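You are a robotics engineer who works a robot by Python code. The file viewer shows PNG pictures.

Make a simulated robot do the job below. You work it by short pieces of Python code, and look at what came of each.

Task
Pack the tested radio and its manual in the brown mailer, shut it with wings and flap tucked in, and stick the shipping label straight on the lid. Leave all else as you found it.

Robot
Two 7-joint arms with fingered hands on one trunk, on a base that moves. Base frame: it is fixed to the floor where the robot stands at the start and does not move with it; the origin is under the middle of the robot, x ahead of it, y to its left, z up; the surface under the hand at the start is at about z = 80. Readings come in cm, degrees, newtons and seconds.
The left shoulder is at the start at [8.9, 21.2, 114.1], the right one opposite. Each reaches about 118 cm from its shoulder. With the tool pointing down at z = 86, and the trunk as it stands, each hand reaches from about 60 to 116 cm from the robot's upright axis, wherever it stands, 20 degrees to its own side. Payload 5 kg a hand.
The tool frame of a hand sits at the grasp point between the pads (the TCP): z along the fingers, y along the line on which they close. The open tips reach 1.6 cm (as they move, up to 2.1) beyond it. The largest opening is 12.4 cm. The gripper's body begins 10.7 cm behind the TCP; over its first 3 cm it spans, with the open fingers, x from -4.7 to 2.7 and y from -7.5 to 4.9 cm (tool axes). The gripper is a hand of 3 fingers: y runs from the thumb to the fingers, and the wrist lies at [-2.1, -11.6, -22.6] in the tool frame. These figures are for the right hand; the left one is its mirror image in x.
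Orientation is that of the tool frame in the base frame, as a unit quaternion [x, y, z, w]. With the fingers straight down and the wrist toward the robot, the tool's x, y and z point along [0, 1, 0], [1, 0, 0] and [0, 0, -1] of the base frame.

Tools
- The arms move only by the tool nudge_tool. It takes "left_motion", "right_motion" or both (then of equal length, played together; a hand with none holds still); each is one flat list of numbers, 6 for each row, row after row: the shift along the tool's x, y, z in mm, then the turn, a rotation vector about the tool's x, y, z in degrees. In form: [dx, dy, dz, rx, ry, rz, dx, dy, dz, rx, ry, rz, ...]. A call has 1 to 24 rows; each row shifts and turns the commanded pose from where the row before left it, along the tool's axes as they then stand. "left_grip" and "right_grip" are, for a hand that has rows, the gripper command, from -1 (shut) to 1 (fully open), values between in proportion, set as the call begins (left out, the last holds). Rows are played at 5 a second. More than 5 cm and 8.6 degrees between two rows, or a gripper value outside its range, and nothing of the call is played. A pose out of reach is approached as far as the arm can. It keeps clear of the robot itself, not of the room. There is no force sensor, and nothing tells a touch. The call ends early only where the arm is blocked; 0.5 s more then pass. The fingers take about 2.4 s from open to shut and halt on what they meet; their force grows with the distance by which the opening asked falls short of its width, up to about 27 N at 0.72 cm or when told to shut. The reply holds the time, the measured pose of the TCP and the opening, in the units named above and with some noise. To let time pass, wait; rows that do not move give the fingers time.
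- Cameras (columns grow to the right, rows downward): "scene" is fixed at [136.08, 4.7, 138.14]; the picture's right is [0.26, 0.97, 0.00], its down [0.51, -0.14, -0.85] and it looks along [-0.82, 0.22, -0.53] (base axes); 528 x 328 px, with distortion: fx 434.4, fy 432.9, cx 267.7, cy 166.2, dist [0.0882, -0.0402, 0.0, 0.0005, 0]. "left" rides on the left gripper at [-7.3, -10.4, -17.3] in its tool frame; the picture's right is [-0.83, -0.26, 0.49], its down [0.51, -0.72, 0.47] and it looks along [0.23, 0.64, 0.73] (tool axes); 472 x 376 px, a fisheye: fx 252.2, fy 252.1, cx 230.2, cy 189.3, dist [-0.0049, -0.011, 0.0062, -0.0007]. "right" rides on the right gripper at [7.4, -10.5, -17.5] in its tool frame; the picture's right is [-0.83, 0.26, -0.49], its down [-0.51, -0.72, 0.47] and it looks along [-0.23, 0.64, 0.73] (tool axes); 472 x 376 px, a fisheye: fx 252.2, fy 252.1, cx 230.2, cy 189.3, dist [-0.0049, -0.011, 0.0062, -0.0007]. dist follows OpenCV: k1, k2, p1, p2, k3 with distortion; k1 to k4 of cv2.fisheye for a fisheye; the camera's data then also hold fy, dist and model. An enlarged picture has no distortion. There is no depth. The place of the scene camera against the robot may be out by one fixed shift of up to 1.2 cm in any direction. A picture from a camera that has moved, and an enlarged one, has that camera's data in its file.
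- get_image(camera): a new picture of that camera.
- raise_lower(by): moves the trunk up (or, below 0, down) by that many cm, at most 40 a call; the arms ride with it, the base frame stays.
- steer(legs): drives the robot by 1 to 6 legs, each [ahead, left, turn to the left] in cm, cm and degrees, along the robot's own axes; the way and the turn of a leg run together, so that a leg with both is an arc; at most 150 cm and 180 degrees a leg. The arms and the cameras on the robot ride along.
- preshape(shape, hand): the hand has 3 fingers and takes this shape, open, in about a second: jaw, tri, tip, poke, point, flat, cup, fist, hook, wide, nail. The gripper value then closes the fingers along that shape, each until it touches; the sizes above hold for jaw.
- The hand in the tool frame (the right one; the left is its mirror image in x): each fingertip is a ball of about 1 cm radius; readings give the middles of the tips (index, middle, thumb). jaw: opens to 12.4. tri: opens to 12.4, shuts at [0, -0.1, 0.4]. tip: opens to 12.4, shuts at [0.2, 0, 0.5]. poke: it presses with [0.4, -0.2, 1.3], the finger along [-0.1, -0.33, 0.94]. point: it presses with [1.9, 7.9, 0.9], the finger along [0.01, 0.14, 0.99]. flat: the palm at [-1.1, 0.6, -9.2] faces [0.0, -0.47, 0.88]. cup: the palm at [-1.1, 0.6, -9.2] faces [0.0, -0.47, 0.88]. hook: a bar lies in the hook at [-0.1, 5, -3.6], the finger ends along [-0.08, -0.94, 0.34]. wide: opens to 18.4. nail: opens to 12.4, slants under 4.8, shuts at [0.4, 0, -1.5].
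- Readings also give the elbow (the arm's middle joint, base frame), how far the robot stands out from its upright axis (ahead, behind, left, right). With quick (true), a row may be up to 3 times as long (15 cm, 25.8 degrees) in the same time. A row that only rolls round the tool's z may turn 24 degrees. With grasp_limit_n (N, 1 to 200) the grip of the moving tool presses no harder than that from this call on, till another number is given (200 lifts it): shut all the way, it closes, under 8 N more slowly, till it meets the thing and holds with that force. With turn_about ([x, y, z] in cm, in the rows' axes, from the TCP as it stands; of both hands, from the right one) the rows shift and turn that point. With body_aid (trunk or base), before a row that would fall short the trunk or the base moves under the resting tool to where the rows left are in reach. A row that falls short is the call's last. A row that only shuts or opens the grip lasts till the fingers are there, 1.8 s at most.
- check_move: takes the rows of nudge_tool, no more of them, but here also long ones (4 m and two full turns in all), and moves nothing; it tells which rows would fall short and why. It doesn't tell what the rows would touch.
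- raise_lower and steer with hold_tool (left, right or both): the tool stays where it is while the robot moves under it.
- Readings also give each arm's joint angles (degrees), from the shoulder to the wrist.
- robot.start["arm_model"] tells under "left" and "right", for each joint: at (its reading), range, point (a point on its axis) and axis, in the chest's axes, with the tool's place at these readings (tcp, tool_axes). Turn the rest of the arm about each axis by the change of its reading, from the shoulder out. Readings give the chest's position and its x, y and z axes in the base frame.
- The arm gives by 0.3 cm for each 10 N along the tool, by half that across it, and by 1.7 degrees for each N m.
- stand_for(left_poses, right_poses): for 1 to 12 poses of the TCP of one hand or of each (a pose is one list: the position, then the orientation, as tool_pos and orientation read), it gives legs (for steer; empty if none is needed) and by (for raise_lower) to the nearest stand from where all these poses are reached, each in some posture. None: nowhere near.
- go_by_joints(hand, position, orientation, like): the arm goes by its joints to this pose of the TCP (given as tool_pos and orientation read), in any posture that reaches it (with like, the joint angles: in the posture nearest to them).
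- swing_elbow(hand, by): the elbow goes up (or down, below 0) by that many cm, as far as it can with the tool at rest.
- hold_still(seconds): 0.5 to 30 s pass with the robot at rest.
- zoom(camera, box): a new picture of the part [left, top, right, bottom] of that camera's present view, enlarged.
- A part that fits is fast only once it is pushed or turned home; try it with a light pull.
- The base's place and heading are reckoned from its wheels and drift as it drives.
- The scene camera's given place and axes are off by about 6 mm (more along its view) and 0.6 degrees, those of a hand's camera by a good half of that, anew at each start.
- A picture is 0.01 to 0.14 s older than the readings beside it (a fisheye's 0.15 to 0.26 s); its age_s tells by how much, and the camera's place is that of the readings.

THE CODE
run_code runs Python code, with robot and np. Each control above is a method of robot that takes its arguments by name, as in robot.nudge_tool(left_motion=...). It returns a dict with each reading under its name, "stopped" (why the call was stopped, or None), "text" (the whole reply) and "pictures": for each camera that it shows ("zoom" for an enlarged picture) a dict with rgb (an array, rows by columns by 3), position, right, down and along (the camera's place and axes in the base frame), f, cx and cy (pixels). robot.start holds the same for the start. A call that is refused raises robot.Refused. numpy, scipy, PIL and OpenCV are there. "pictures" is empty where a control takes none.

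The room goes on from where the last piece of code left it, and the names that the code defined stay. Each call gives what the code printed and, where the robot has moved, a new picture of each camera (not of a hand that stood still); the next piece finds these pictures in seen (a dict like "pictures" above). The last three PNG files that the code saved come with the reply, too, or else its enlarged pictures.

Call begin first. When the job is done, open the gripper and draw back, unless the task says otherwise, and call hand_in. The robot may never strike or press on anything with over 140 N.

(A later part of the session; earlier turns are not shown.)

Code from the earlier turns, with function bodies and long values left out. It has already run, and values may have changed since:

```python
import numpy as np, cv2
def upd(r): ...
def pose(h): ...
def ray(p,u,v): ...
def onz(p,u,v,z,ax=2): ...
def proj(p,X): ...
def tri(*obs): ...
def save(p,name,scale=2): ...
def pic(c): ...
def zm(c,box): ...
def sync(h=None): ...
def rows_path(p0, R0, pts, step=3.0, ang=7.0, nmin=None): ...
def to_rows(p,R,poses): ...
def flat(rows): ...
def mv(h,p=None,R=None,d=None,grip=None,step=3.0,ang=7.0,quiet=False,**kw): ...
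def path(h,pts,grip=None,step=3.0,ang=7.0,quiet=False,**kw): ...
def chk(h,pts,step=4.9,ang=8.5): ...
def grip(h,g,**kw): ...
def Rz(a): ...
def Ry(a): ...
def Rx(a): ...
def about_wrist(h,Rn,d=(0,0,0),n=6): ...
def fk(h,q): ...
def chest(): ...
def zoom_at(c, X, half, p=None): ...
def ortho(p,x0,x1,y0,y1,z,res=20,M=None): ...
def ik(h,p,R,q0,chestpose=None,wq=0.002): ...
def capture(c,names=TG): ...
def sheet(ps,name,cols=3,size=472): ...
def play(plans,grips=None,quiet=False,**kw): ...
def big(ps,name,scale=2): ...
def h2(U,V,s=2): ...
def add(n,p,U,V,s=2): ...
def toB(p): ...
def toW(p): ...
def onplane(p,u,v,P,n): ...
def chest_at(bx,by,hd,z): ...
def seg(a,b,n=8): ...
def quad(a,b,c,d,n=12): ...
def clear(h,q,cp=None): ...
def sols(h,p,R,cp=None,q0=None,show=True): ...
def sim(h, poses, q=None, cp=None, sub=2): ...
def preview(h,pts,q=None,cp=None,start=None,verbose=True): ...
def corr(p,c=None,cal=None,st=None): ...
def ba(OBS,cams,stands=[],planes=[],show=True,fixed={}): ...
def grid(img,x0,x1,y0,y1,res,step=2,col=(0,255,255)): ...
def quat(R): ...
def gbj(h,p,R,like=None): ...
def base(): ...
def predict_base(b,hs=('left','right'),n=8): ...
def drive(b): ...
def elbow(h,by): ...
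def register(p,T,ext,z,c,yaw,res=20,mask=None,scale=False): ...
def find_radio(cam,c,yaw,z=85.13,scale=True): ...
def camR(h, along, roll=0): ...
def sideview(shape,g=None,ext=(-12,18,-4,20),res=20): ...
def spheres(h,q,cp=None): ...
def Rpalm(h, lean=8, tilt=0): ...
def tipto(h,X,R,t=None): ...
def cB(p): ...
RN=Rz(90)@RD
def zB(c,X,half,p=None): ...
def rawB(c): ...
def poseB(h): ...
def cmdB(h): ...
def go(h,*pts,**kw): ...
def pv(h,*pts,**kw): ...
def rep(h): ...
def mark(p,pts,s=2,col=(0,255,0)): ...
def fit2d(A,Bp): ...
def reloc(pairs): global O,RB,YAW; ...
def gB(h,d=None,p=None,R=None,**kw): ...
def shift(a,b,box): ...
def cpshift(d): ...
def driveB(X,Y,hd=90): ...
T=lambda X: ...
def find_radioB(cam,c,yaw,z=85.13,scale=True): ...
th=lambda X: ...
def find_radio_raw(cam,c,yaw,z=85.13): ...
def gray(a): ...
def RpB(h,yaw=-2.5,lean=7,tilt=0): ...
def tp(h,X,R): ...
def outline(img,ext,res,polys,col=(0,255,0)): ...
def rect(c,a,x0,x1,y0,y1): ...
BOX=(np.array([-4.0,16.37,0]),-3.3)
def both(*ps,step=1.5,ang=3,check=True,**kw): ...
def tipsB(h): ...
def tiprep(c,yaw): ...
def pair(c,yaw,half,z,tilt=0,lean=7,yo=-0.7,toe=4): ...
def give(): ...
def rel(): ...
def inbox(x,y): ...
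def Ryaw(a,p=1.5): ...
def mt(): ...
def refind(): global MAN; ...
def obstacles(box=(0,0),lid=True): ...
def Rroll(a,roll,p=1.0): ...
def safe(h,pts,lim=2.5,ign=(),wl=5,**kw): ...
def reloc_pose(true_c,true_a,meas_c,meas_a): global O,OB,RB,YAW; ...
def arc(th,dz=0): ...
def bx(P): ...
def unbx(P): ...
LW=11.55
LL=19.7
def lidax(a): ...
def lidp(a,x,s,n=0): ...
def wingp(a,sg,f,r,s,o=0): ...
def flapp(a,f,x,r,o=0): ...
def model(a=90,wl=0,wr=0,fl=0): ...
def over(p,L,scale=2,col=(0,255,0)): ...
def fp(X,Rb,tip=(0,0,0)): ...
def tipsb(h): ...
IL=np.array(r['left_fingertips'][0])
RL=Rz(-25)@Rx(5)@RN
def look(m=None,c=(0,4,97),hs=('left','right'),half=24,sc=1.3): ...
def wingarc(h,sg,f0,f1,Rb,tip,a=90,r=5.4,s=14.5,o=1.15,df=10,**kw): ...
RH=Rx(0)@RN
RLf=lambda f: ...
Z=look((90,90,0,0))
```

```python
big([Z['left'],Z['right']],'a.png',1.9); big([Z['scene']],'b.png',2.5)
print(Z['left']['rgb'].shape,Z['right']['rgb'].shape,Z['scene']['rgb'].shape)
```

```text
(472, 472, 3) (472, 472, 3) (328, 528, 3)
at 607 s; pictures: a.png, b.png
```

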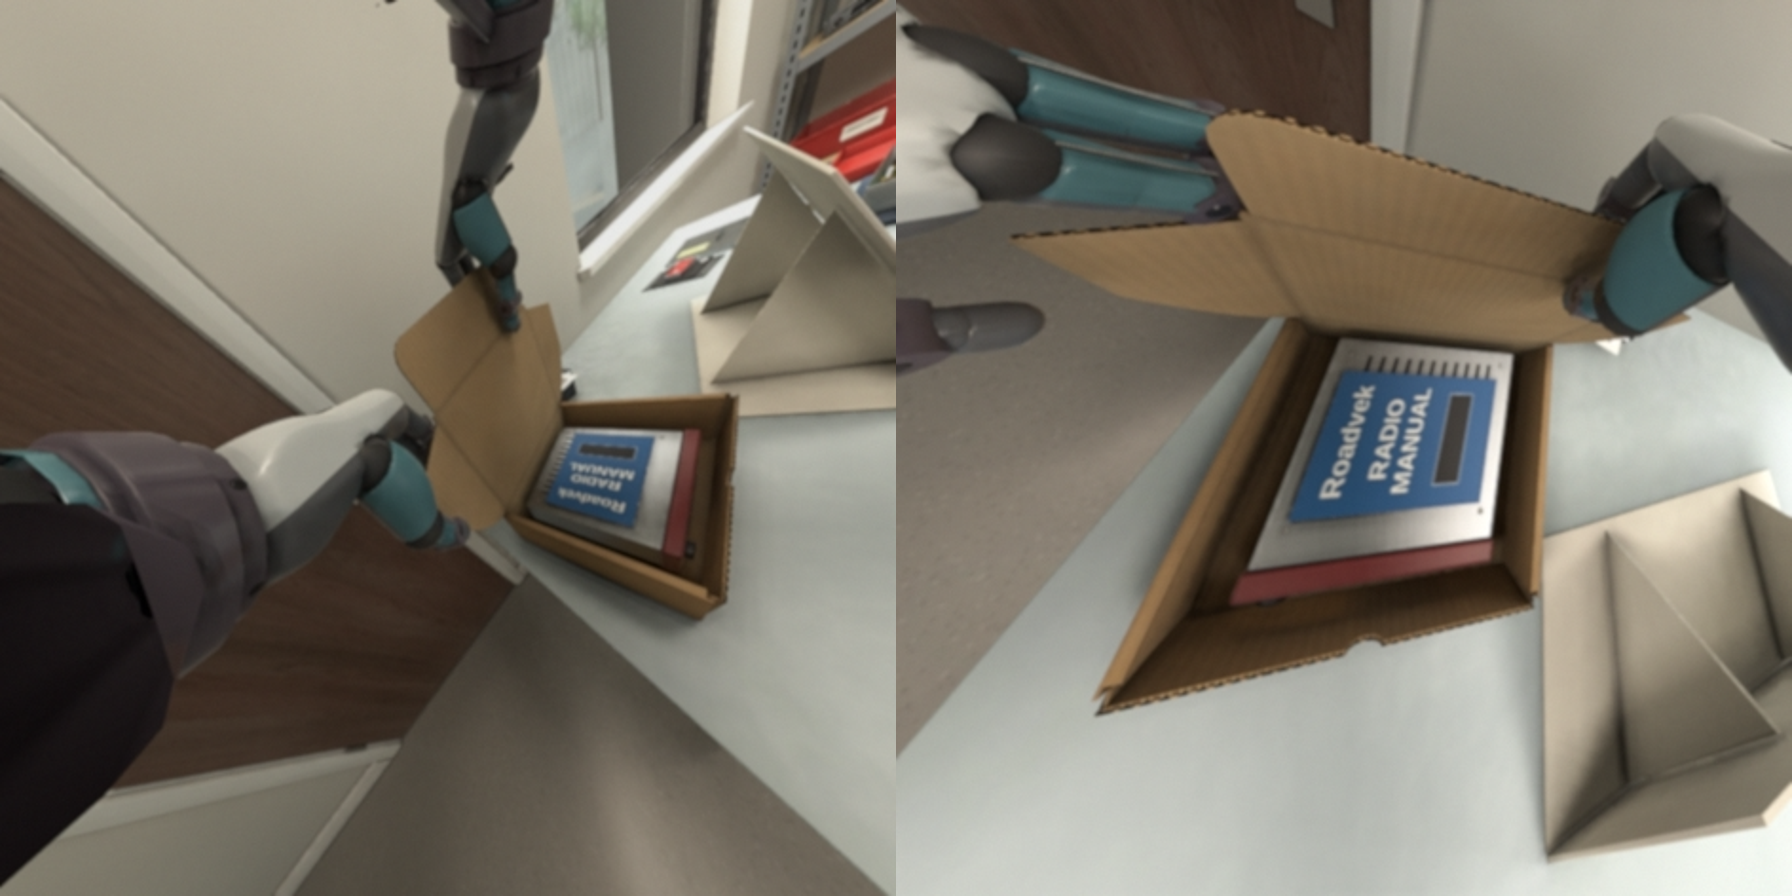

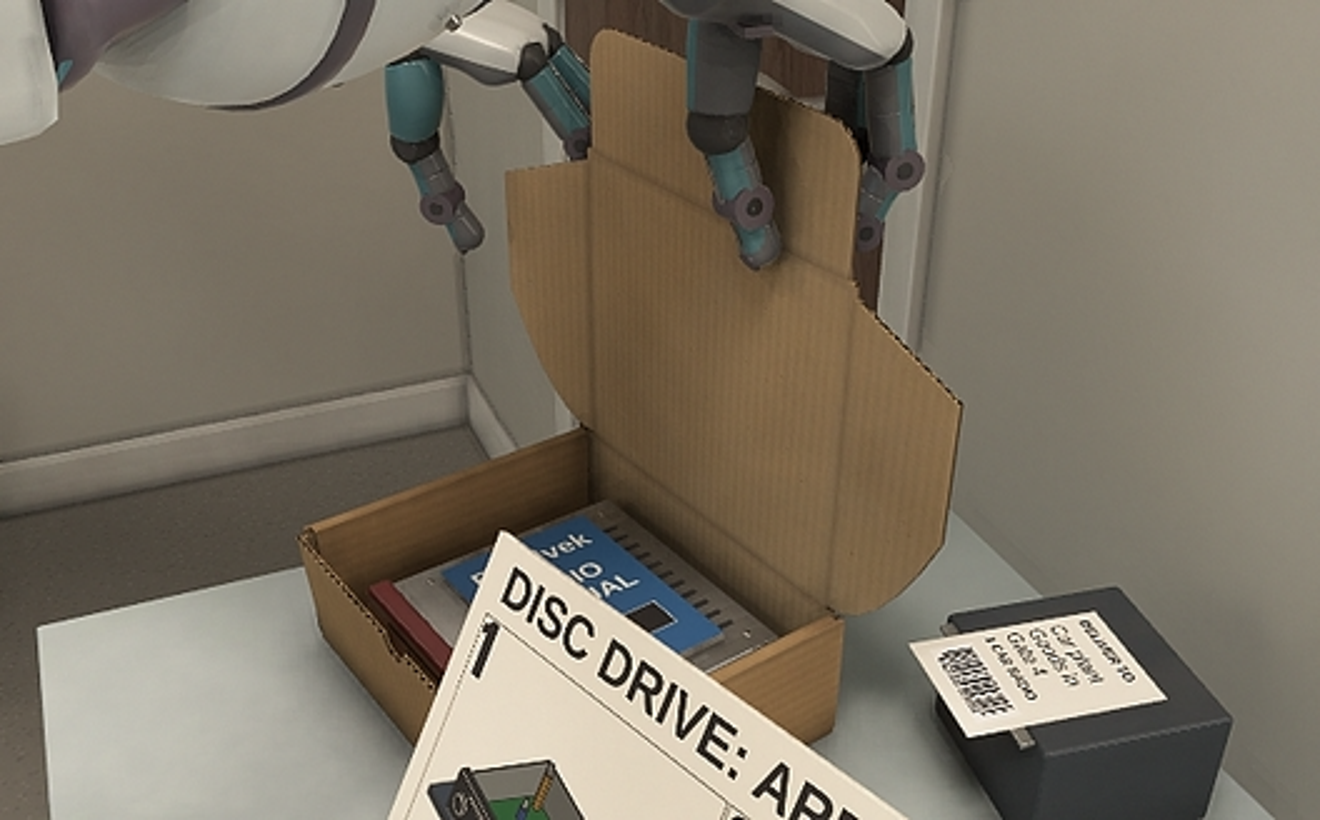

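```python
from scipy.optimize import least_squares
def keyp(n,a,wl,wr,fl):
    K={'FL':(-12.8,-9.7,88.7),'FR':(12.8,-9.7,88.7),'BL':(-12.8,10,88.7),'BR':(12.8,10,88.7),'FLb':(-12.8,-10,80.2),'FRb':(12.8,-10,80.2),'BRb':(12.8,10,80.2),'BLb':(-12.8,10,80.2)}
    if n in K: return np.array(K[n],float)
    return {'CL':lidp(a,-LW,LL),'CR':lidp(a,LW,LL),'WL':wingp(a,-1,wl,7.3,16.4),'WR':wingp(a,1,wr,7.3,16.4),'WL2':wingp(a,-1,wl,7.3,8.4),'WR2':wingp(a,1,wr,7.3,8.4),
            'TL':flapp(a,fl,-8.6,7.4),'TR':flapp(a,fl,8.6,7.4)}[n]
ST=[90,0,0,0]
def fitbox(obs,setit=True,free=(1,1,1,1,1,1,1),x0=None):
    global BOX,ST
    x0=np.array([BOX[0][0],BOX[0][1],BOX[1]]+list(ST),float) if x0 is None else np.array(x0,float)
    def res(x):
        o=[]
        for p,s,d in obs:
            for n,(u,v) in d.items():
                X=Rz(x[2])@keyp(n,*x[3:])+[x[0],x[1],0]
                o+=list((proj(p,X)[0]-((np.array([u,v])+0.5)/s-0.5))*np.linalg.norm(X-p['position'])/p['f'])
        return np.array(o+list((x-x0)*np.where(np.array(free)>0,1e-3,10)))
    r=least_squares(res,x0,loss='soft_l1',f_scale=0.3); x=r.x
    print('fit',x.round(2),'res',r.fun[:-7].round(1))
    if setit: BOX=(np.array([x[0],x[1],0]),x[2]); ST=list(x[3:])
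    return x
BOX_old=BOX
fitbox([(Z['left'],1.9,dict(FR=(733,394),FL=(708,600),FLb=(700,618),BL=(508,516),WR=(549,305))),
        (Z['right'],1.9,dict(FL=(197,697),FR=(645,595),BR=(657,346),WL=(115,238),CL=(349,212))),
        (Z['scene'],2.5,dict(WL=(505,171),WR=(962,402),CL=(590,147),CR=(855,281),BR=(843,616),FL=(304,529)))])
print(bx([[12.8,-10,0],[12.8,10,0],[-12.8,10,0]]))
print(tipsb('left'),tipsb('right'))
big([over(Z[h],model(*ST),1.3) for h in ('left','right')],'a.png',1); big([over(Z['scene'],model(*ST),1.5)],'b.png',1)
```

```text
fit [-0.84 13.75 12.75 91.74 12.99 -0.64  0.  ] res [-0.9 -0.3  0.2 -0.   0.4  0.8 -0.5  0.  -0.3 -0.8  0.5 -0.2 -0.4  0.4
  0.2  0.5 -0.   0.1 -0.2  0.1  0.4 -0.3 -0.3 -0.2  0.2 -0.3  0.  -0.2
 -0.4  0.2  0.4 -0.4]
[[ 13.85   6.82   0.  ]
 [  9.44  26.32   0.  ]
 [-15.53  20.67   0.  ]]
[[-13.39  11.43 103.44]
 [-15.15  12.76 103.46]
 [-19.31   5.72 101.5 ]] [[  5.7   12.81 108.63]
 [  7.92  12.24 108.64]
 [  5.69   9.77 108.77]]
at 607 s; pictures: a.png, b.png
```

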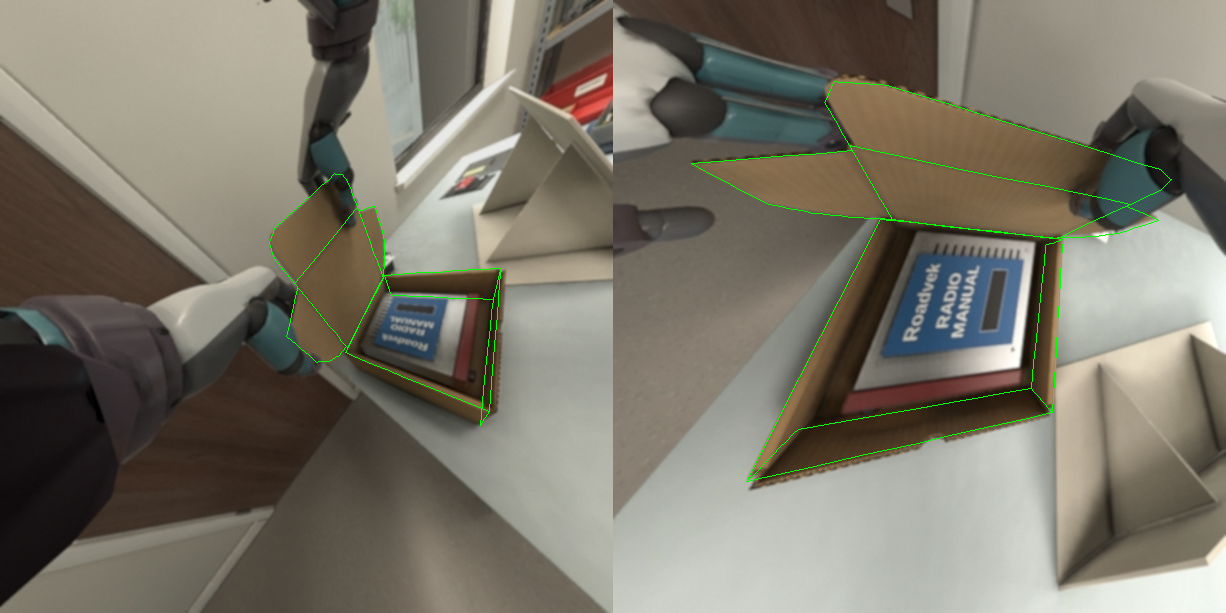

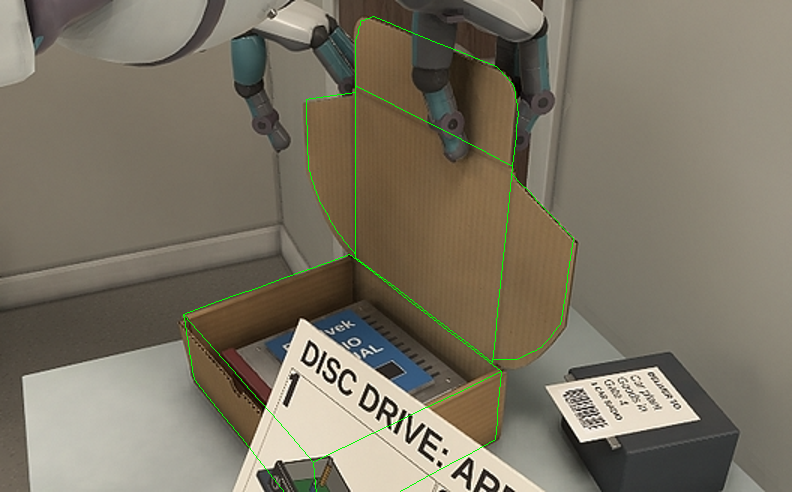

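```python
OB=obstacles(BOX[0][:2],lid=False)
go('left',fp([-14,13.0,103.5],RLf(0),IL),fp([-17.2,12.3,103.5],RLf(0),IL),step=1.2)
r=grip('right',-0.5)
go('right',fp([5.7,10.4,109],RH),fp([-2,10.2,109],RH),fp([-2,10.2,108.0],RH),step=1.2,ang=3)
Z=look(ST)
print(tipsb('left'),tipsb('right'))
```

```text
left t 609.0 B [-21.93  18.21 103.59] err [ 0.02 -0.05 -0.04] aerr [ 0.04 -0.07 -0.26] w 6.12 J [96, 36, -73, 88, 51, -63, 41] elbB [-58. -26. 120.]
right width 3.12 [[0.89, 2.53, 0.51], [-1.5, 2.6, 0.47], [-0.06, -2.6, 0.31]]
right t 613.2 B [ -4.95  23.39 108.1 ] err [0.09 0.13 0.1 ] aerr [-0.11 -0.12 -0.38] w 3.13 J [109, 26, -86, 72, 66, -62, 37] elbB [ 28. -21. 129.]
[[-16.95  12.35 103.51]
 [-19.11  13.28 103.57]
 [-21.29   5.18 103.01]] [[ -2.76  12.84 107.58]
 [ -0.37  12.9  107.63]
 [ -1.84   7.71 107.8 ]]
at 613 s; pictures: scene, right, left, a.png, b.png
```

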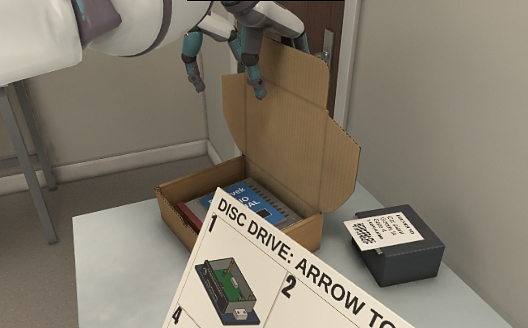

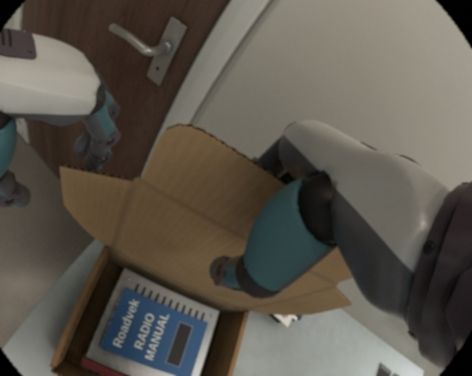

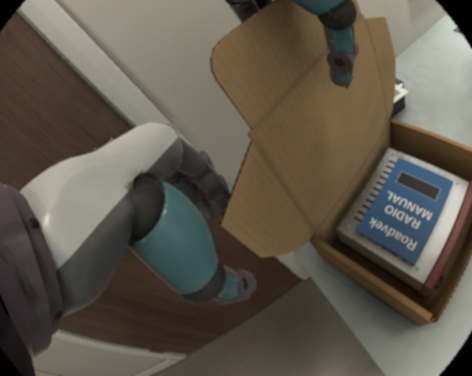

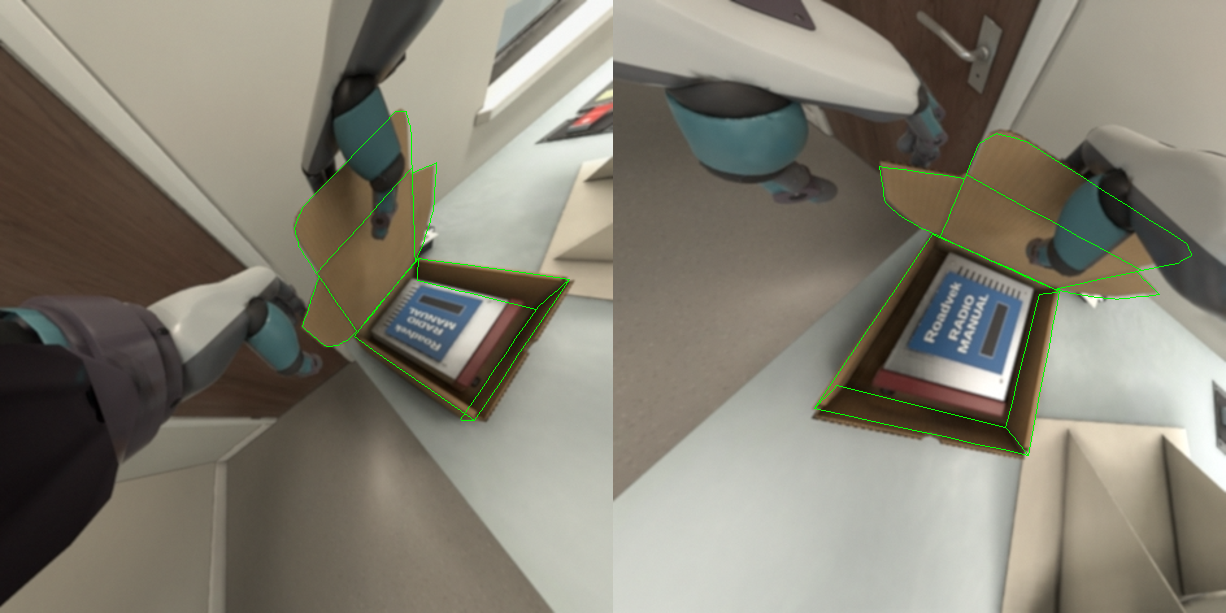

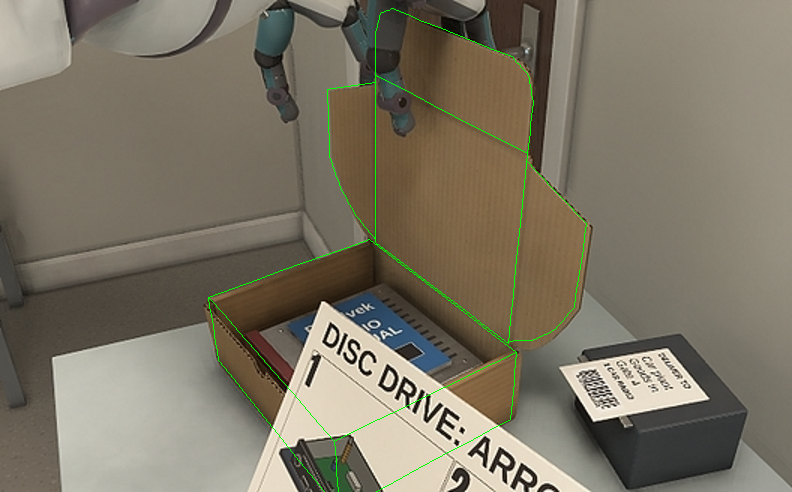

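```python
gB('right',d=Rz(BOX[1])@np.array([0,0.2,0]),quiet=True)
r=grip('right',-1,grasp_limit_n=18)
gB('right',d=[0,0,-0.7],step=0.25)
wingarc('left',-1,-8,50,RLf,IL,a=91,r=5.8,df=6)
rep('right'); print(tipsb('left'),tipsb('right'))
Z=look((91,50,0,0))
```

```text
right width 0.17 [[0.75, 0.48, 0.39], [-1.6, 0.71, 0.41], [0.09, -1.17, 0.28]]
right t 616.4 B [ -4.88  23.52 107.93] err [0.2  0.07 0.63] aerr [ 0.12 -0.11 -0.38] w 0.14 J [109, 26, -86, 71, 65, -62, 37] elbB [ 28. -22. 129.]
left t 618.9 B [-19.66  12.74 103.58] err [-0.   -0.14  0.03] aerr [ 0.06 -0.27  0.18] w 6.15 J [94, 39, -74, 98, 46, -66, 50] elbB [-60. -28. 120.]
right t 618.9 B [ -4.88  23.47 107.92] err [0.21 0.02 0.62] aerr [ 0.12 -0.11 -0.38] w 0.12 J [109, 26, -86, 71, 65, -62, 37] elbB [ 28. -21. 129.]
[[-16.12   6.51 103.6 ]
 [-18.17   7.51 103.64]
 [-20.28  -0.59 102.79]] [[ -2.68  10.87 107.53]
 [ -0.32  10.98 107.58]
 [ -1.81   9.21 107.64]]
at 619 s; pictures: scene, right, left, a.png, b.png
```

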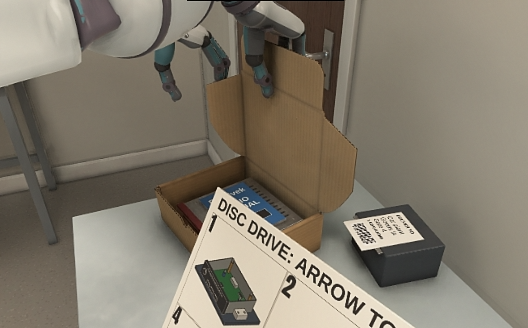

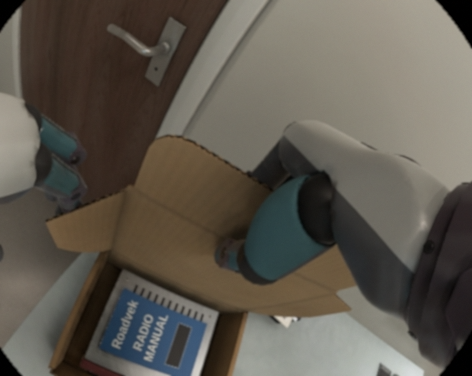

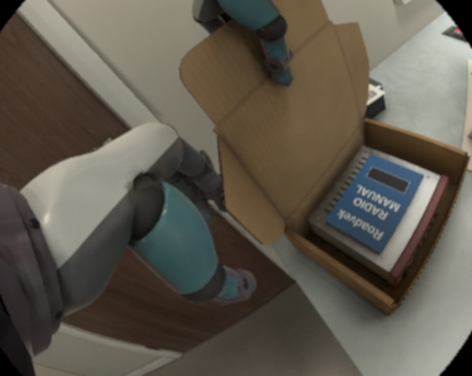

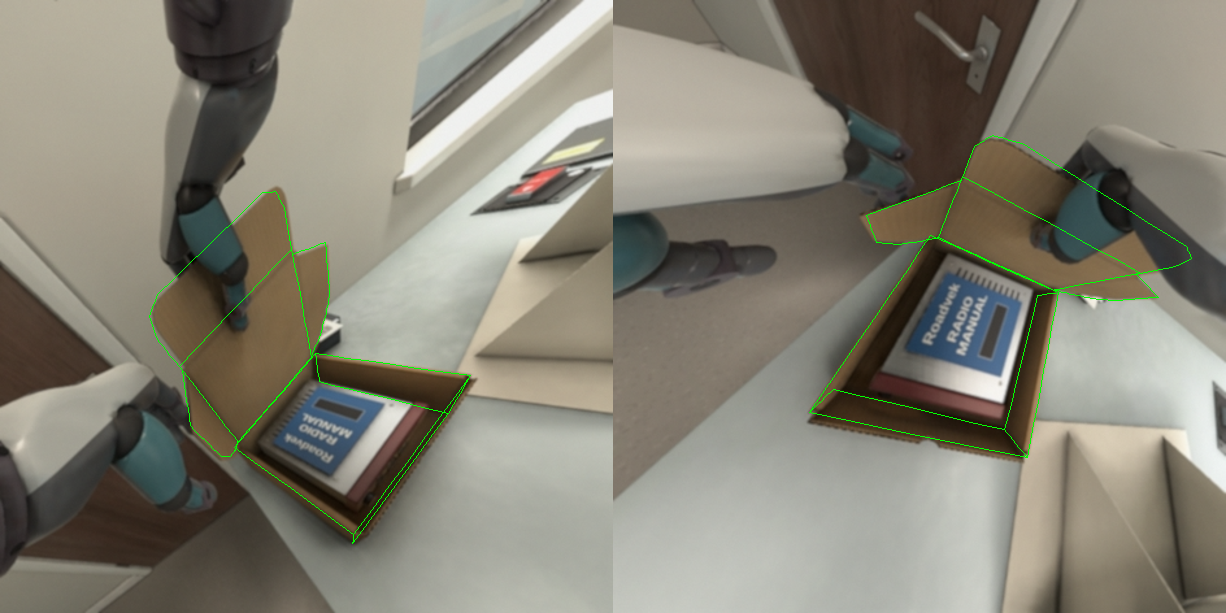

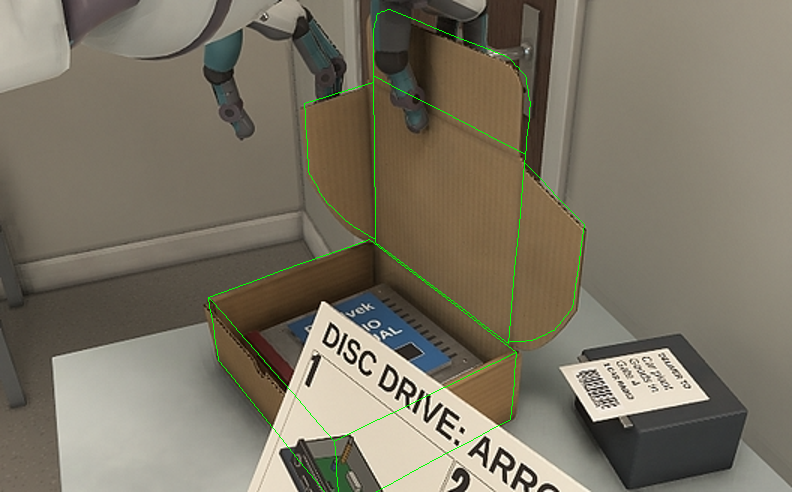

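```python
wingarc('left',-1,50,115,RLf,IL,a=90.5,r=5.8,df=6)
Z1=look((90.5,115,0,0)); import shutil; shutil.copy('a.png','c.png')
wingarc('left',-1,115,60,RLf,IL,a=90.5,r=5.8,df=8)
upd(robot.hold_still(seconds=1.0))
Z=look((90.5,90,0,0))
```

```text
left t 621.6 B [-13.35  12.01 102.74] err [-0.06 -0.19  0.09] aerr [-0.   -0.31 -0.02] w 6.15 J [89, 37, -75, 104, 25, -63, 63] elbB [-58. -27. 116.]
left t 624.0 B [-18.8   12.22 103.33] err [-0.03  0.03 -0.06] aerr [ 0.21  0.13 -0.02] w 6.15 J [94, 40, -74, 100, 43, -66, 52] elbB [-60. -28. 119.]
at 625 s; pictures: scene, left, c.png, a.png, b.png
```

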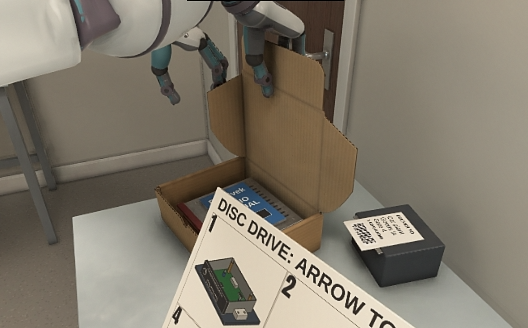

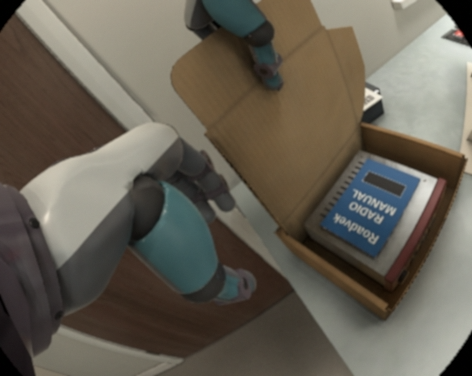

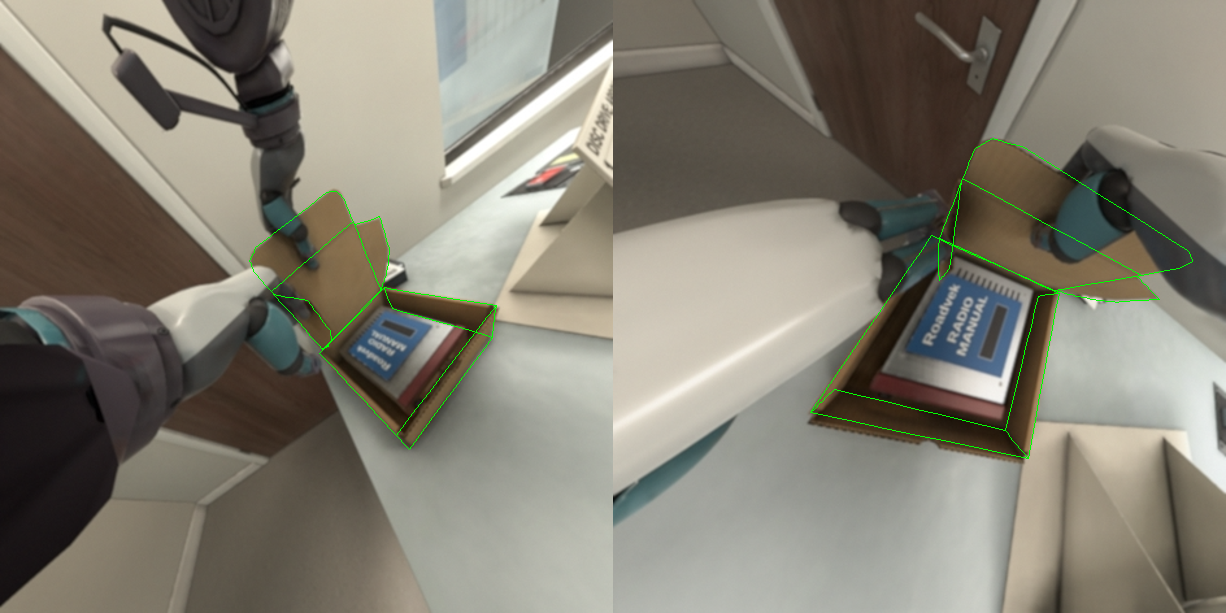

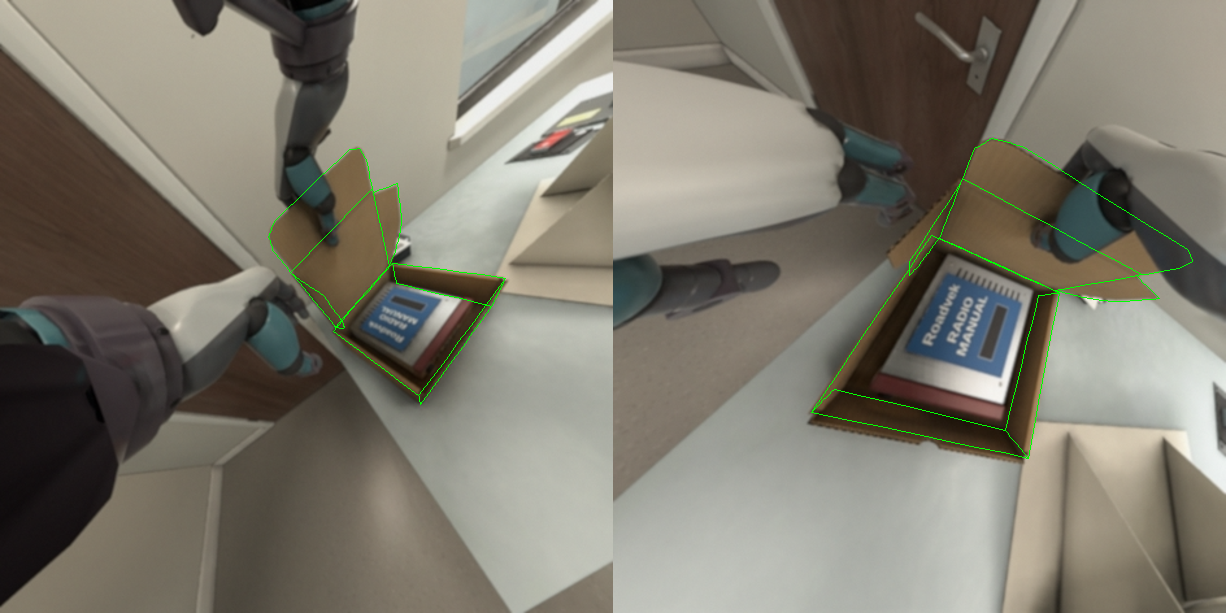

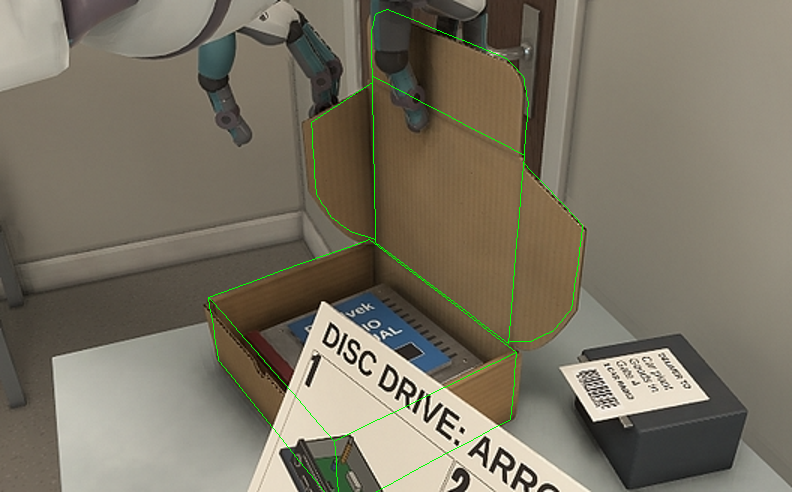

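```python
x=fitbox([(Z['right'],1.3,dict(WL=(275,258))),(Z['scene'],1.5,dict(WL=(302,119)))],setit=False,free=(0,0,0,0,1,0,0),x0=[BOX[0][0],BOX[0][1],BOX[1],90.5,70,0,0])
wingarc('left',-1,60,143,RLf,IL,a=90.5,r=5.8,df=6)
Z1=look((90.5,143,0,0)); shutil.copy('a.png','c.png')
wingarc('left',-1,143,70,RLf,IL,a=90.5,r=5.8,df=8)
upd(robot.hold_still(seconds=1.0))
Z=look((90.5,90,0,0))
```

```text
fit [-0.84 13.74 12.76 90.5  77.04  0.    0.  ] res [ 0.3 -0.7  0.3 -0.2]
left t 628.3 B [-11.28  13.91 102.24] err [-0.18 -0.24 -0.07] aerr [ 0.47 -0.43  0.28] w 5.96 J [87, 34, -74, 102, 17, -61, 66] elbB [-56. -27. 114.]
left t 630.8 B [-17.69  11.94 103.15] err [ 0.14  0.16 -0.11] aerr [ 0.23 -0.15 -0.17] w 6.18 J [93, 39, -74, 102, 39, -65, 54] elbB [-60. -28. 119.]
at 632 s; pictures: scene, left, c.png, a.png, b.png
```

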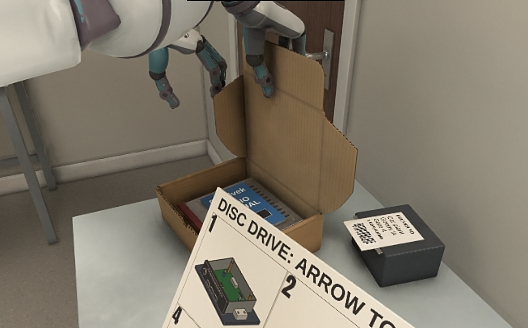

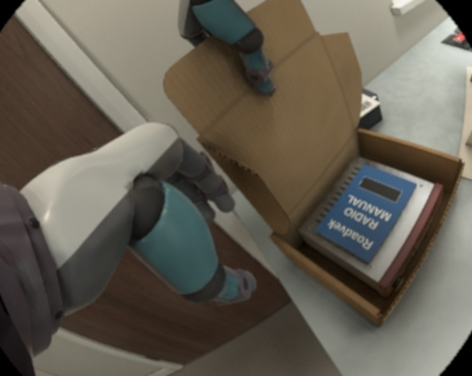

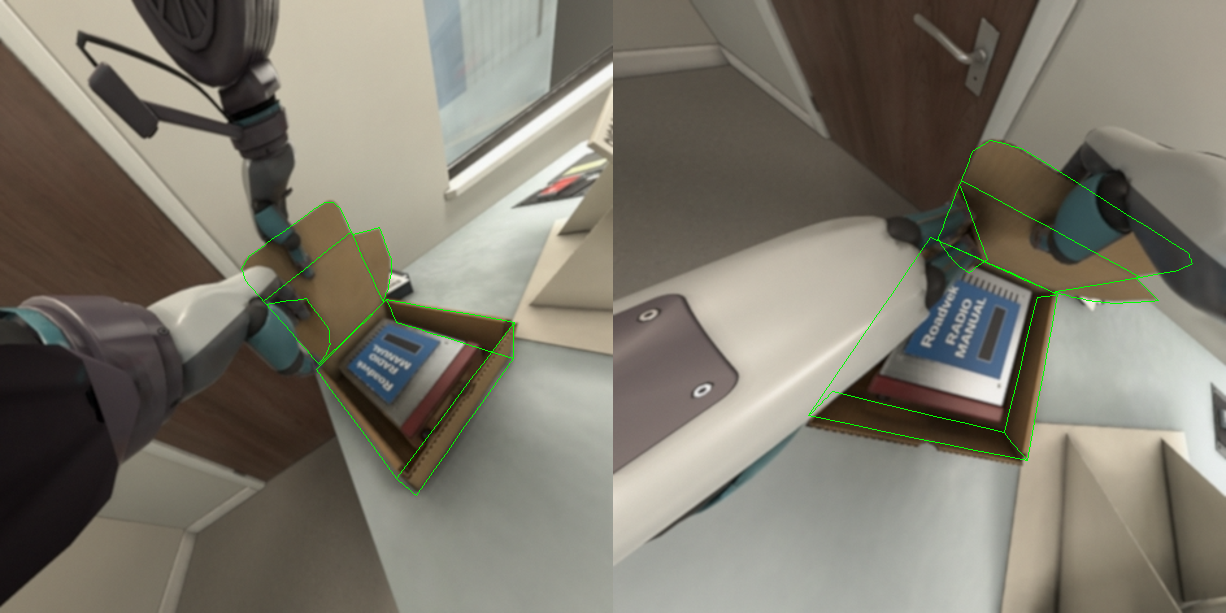

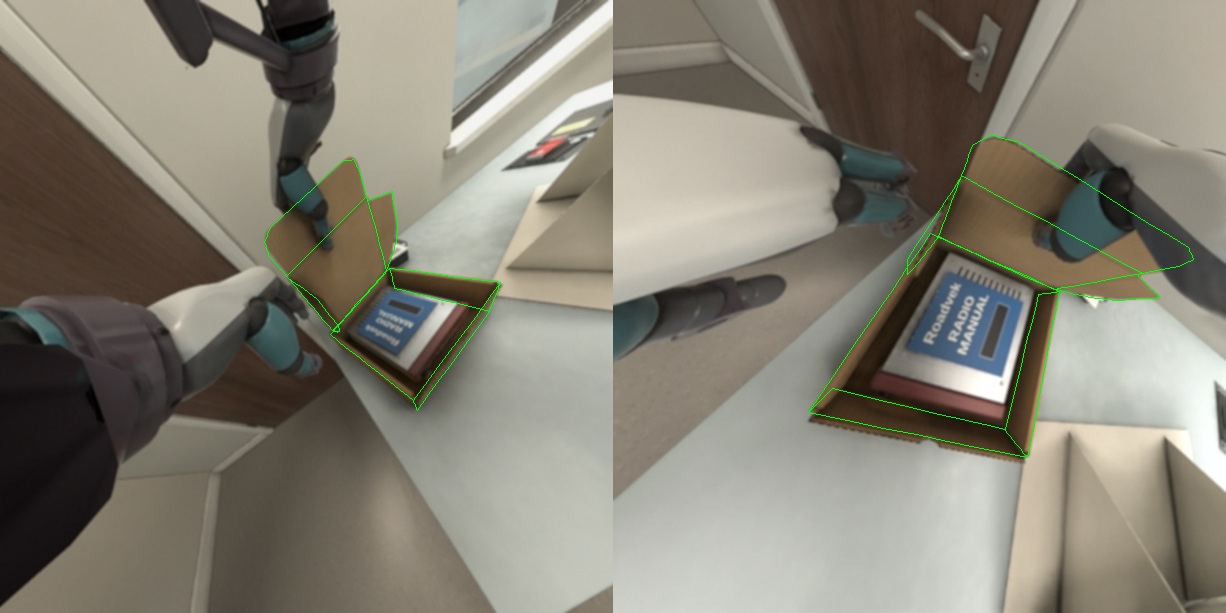

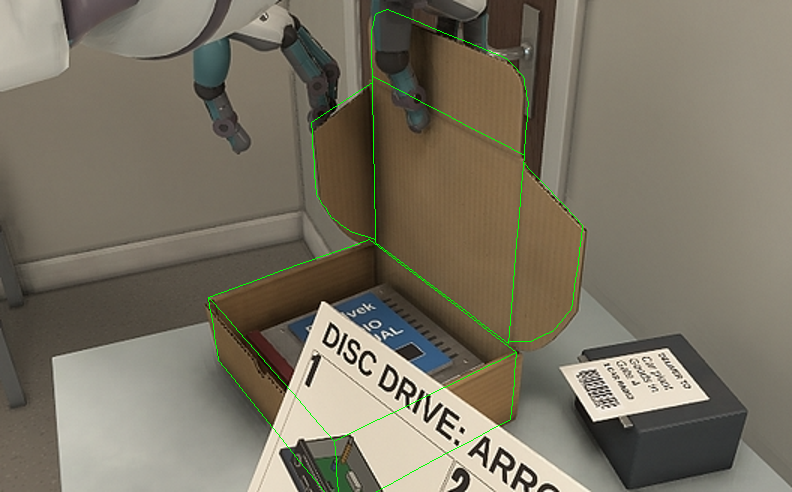

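```python
wingarc('left',-1,70,160,RLf,IL,a=90.5,r=5.8,df=6)
upd(robot.hold_still(seconds=1.5)); print(tipsb('left'))
Z1=look((90.5,160,0,0)); shutil.copy('a.png','c.png')
wingarc('left',-1,160,70,RLf,IL,a=90.5,r=5.8,df=8)
upd(robot.hold_still(seconds=1.0))
Z=look((90.5,97,0,0),c=(-10,6,98),half=13)
```

```text
left t 635.2 B [-10.69  15.12 102.19] err [-0.38 -0.58 -0.11] aerr [ 0.98 -0.88  0.79] w 5.69 J [88, 33, -75, 100, 16, -60, 66] elbB [-55. -27. 114.]
[[ -7.17   6.74 103.35]
 [ -9.21   7.67 103.38]
 [-10.85   0.18  99.91]]
left t 639.4 B [-17.79  11.67 103.3 ] err [ 0.04 -0.12  0.04] aerr [ 0.1  -0.23 -0.29] w 6.2 J [93, 39, -75, 102, 40, -65, 55] elbB [-60. -28. 119.]
at 640 s; pictures: scene, c.png, a.png, b.png
```

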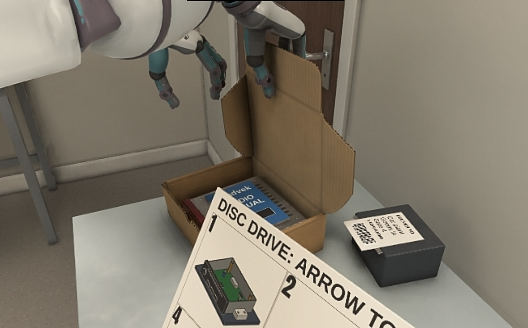

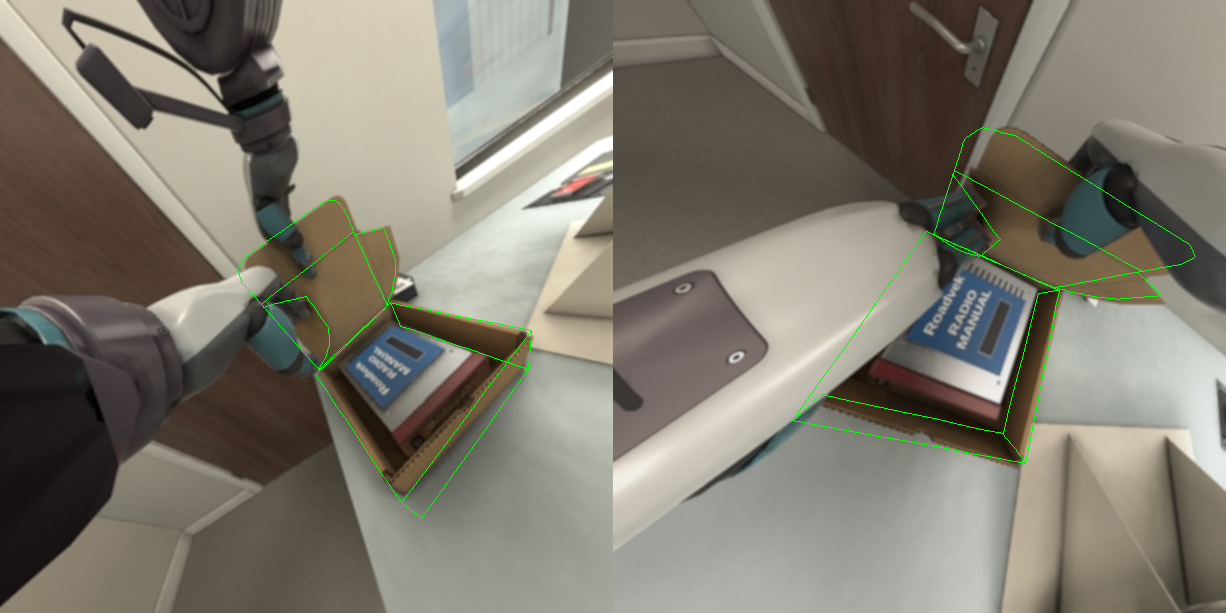

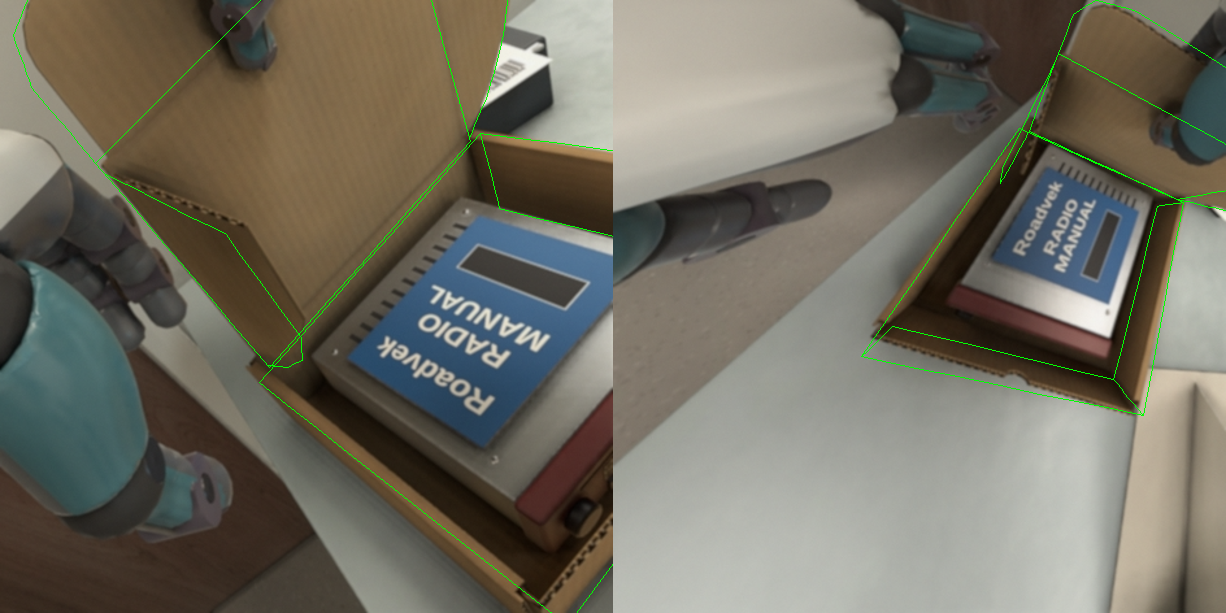

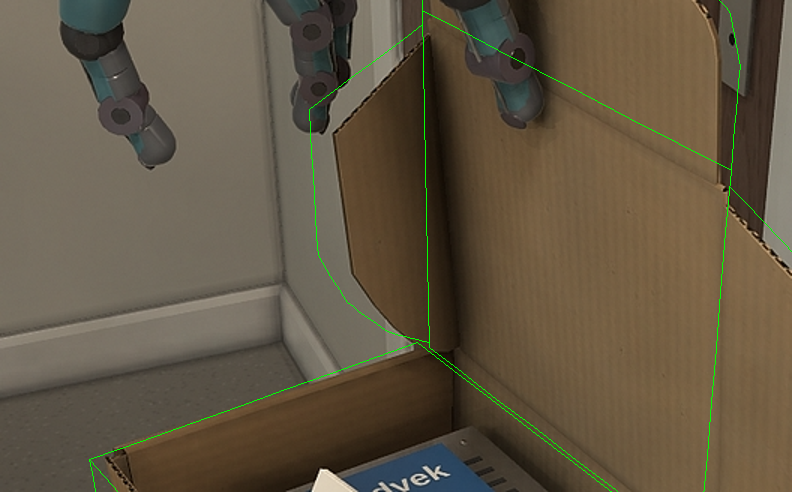

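```python
gB('right',d=[0,0,0.6],quiet=True)
r=grip('right',-0.3,grasp_limit_n=200)
go('right',fp([-2,10.4,120],RH),fp([5,0,122],RH),step=2.5)
go('left',fp([-16,4,112],RLf(70),IL),fp([-12,2,120],Rx(5)@RN,IL),step=2.5)
Z=look(None)
big([Z['left'],Z['right']],'a.png',1.9); big([Z['scene']],'b.png',2.5)
```

```text
right width 4.41 [[0.92, 3.17, 0.56], [-1.5, 3.19, 0.53], [-0.04, -3.35, 0.3]]
right t 645.7 B [  4.17  14.78 121.97] err [ 0.13 -0.07 -0.03] aerr [-0.    0.11 -0.04] w 4.38 J [117, 40, -81, 88, 73, -72, 36] elbB [ 39. -27. 134.]
left t 648.0 B [-13.     9.   120.07] err [-0.11 -0.02 -0.06] aerr [-0.11  0.22 -0.12] w 6.19 J [107, 27, -71, 99, 47, -99, 74] elbB [-51. -22. 128.]
at 648 s; pictures: scene, right, left, a.png, b.png
```

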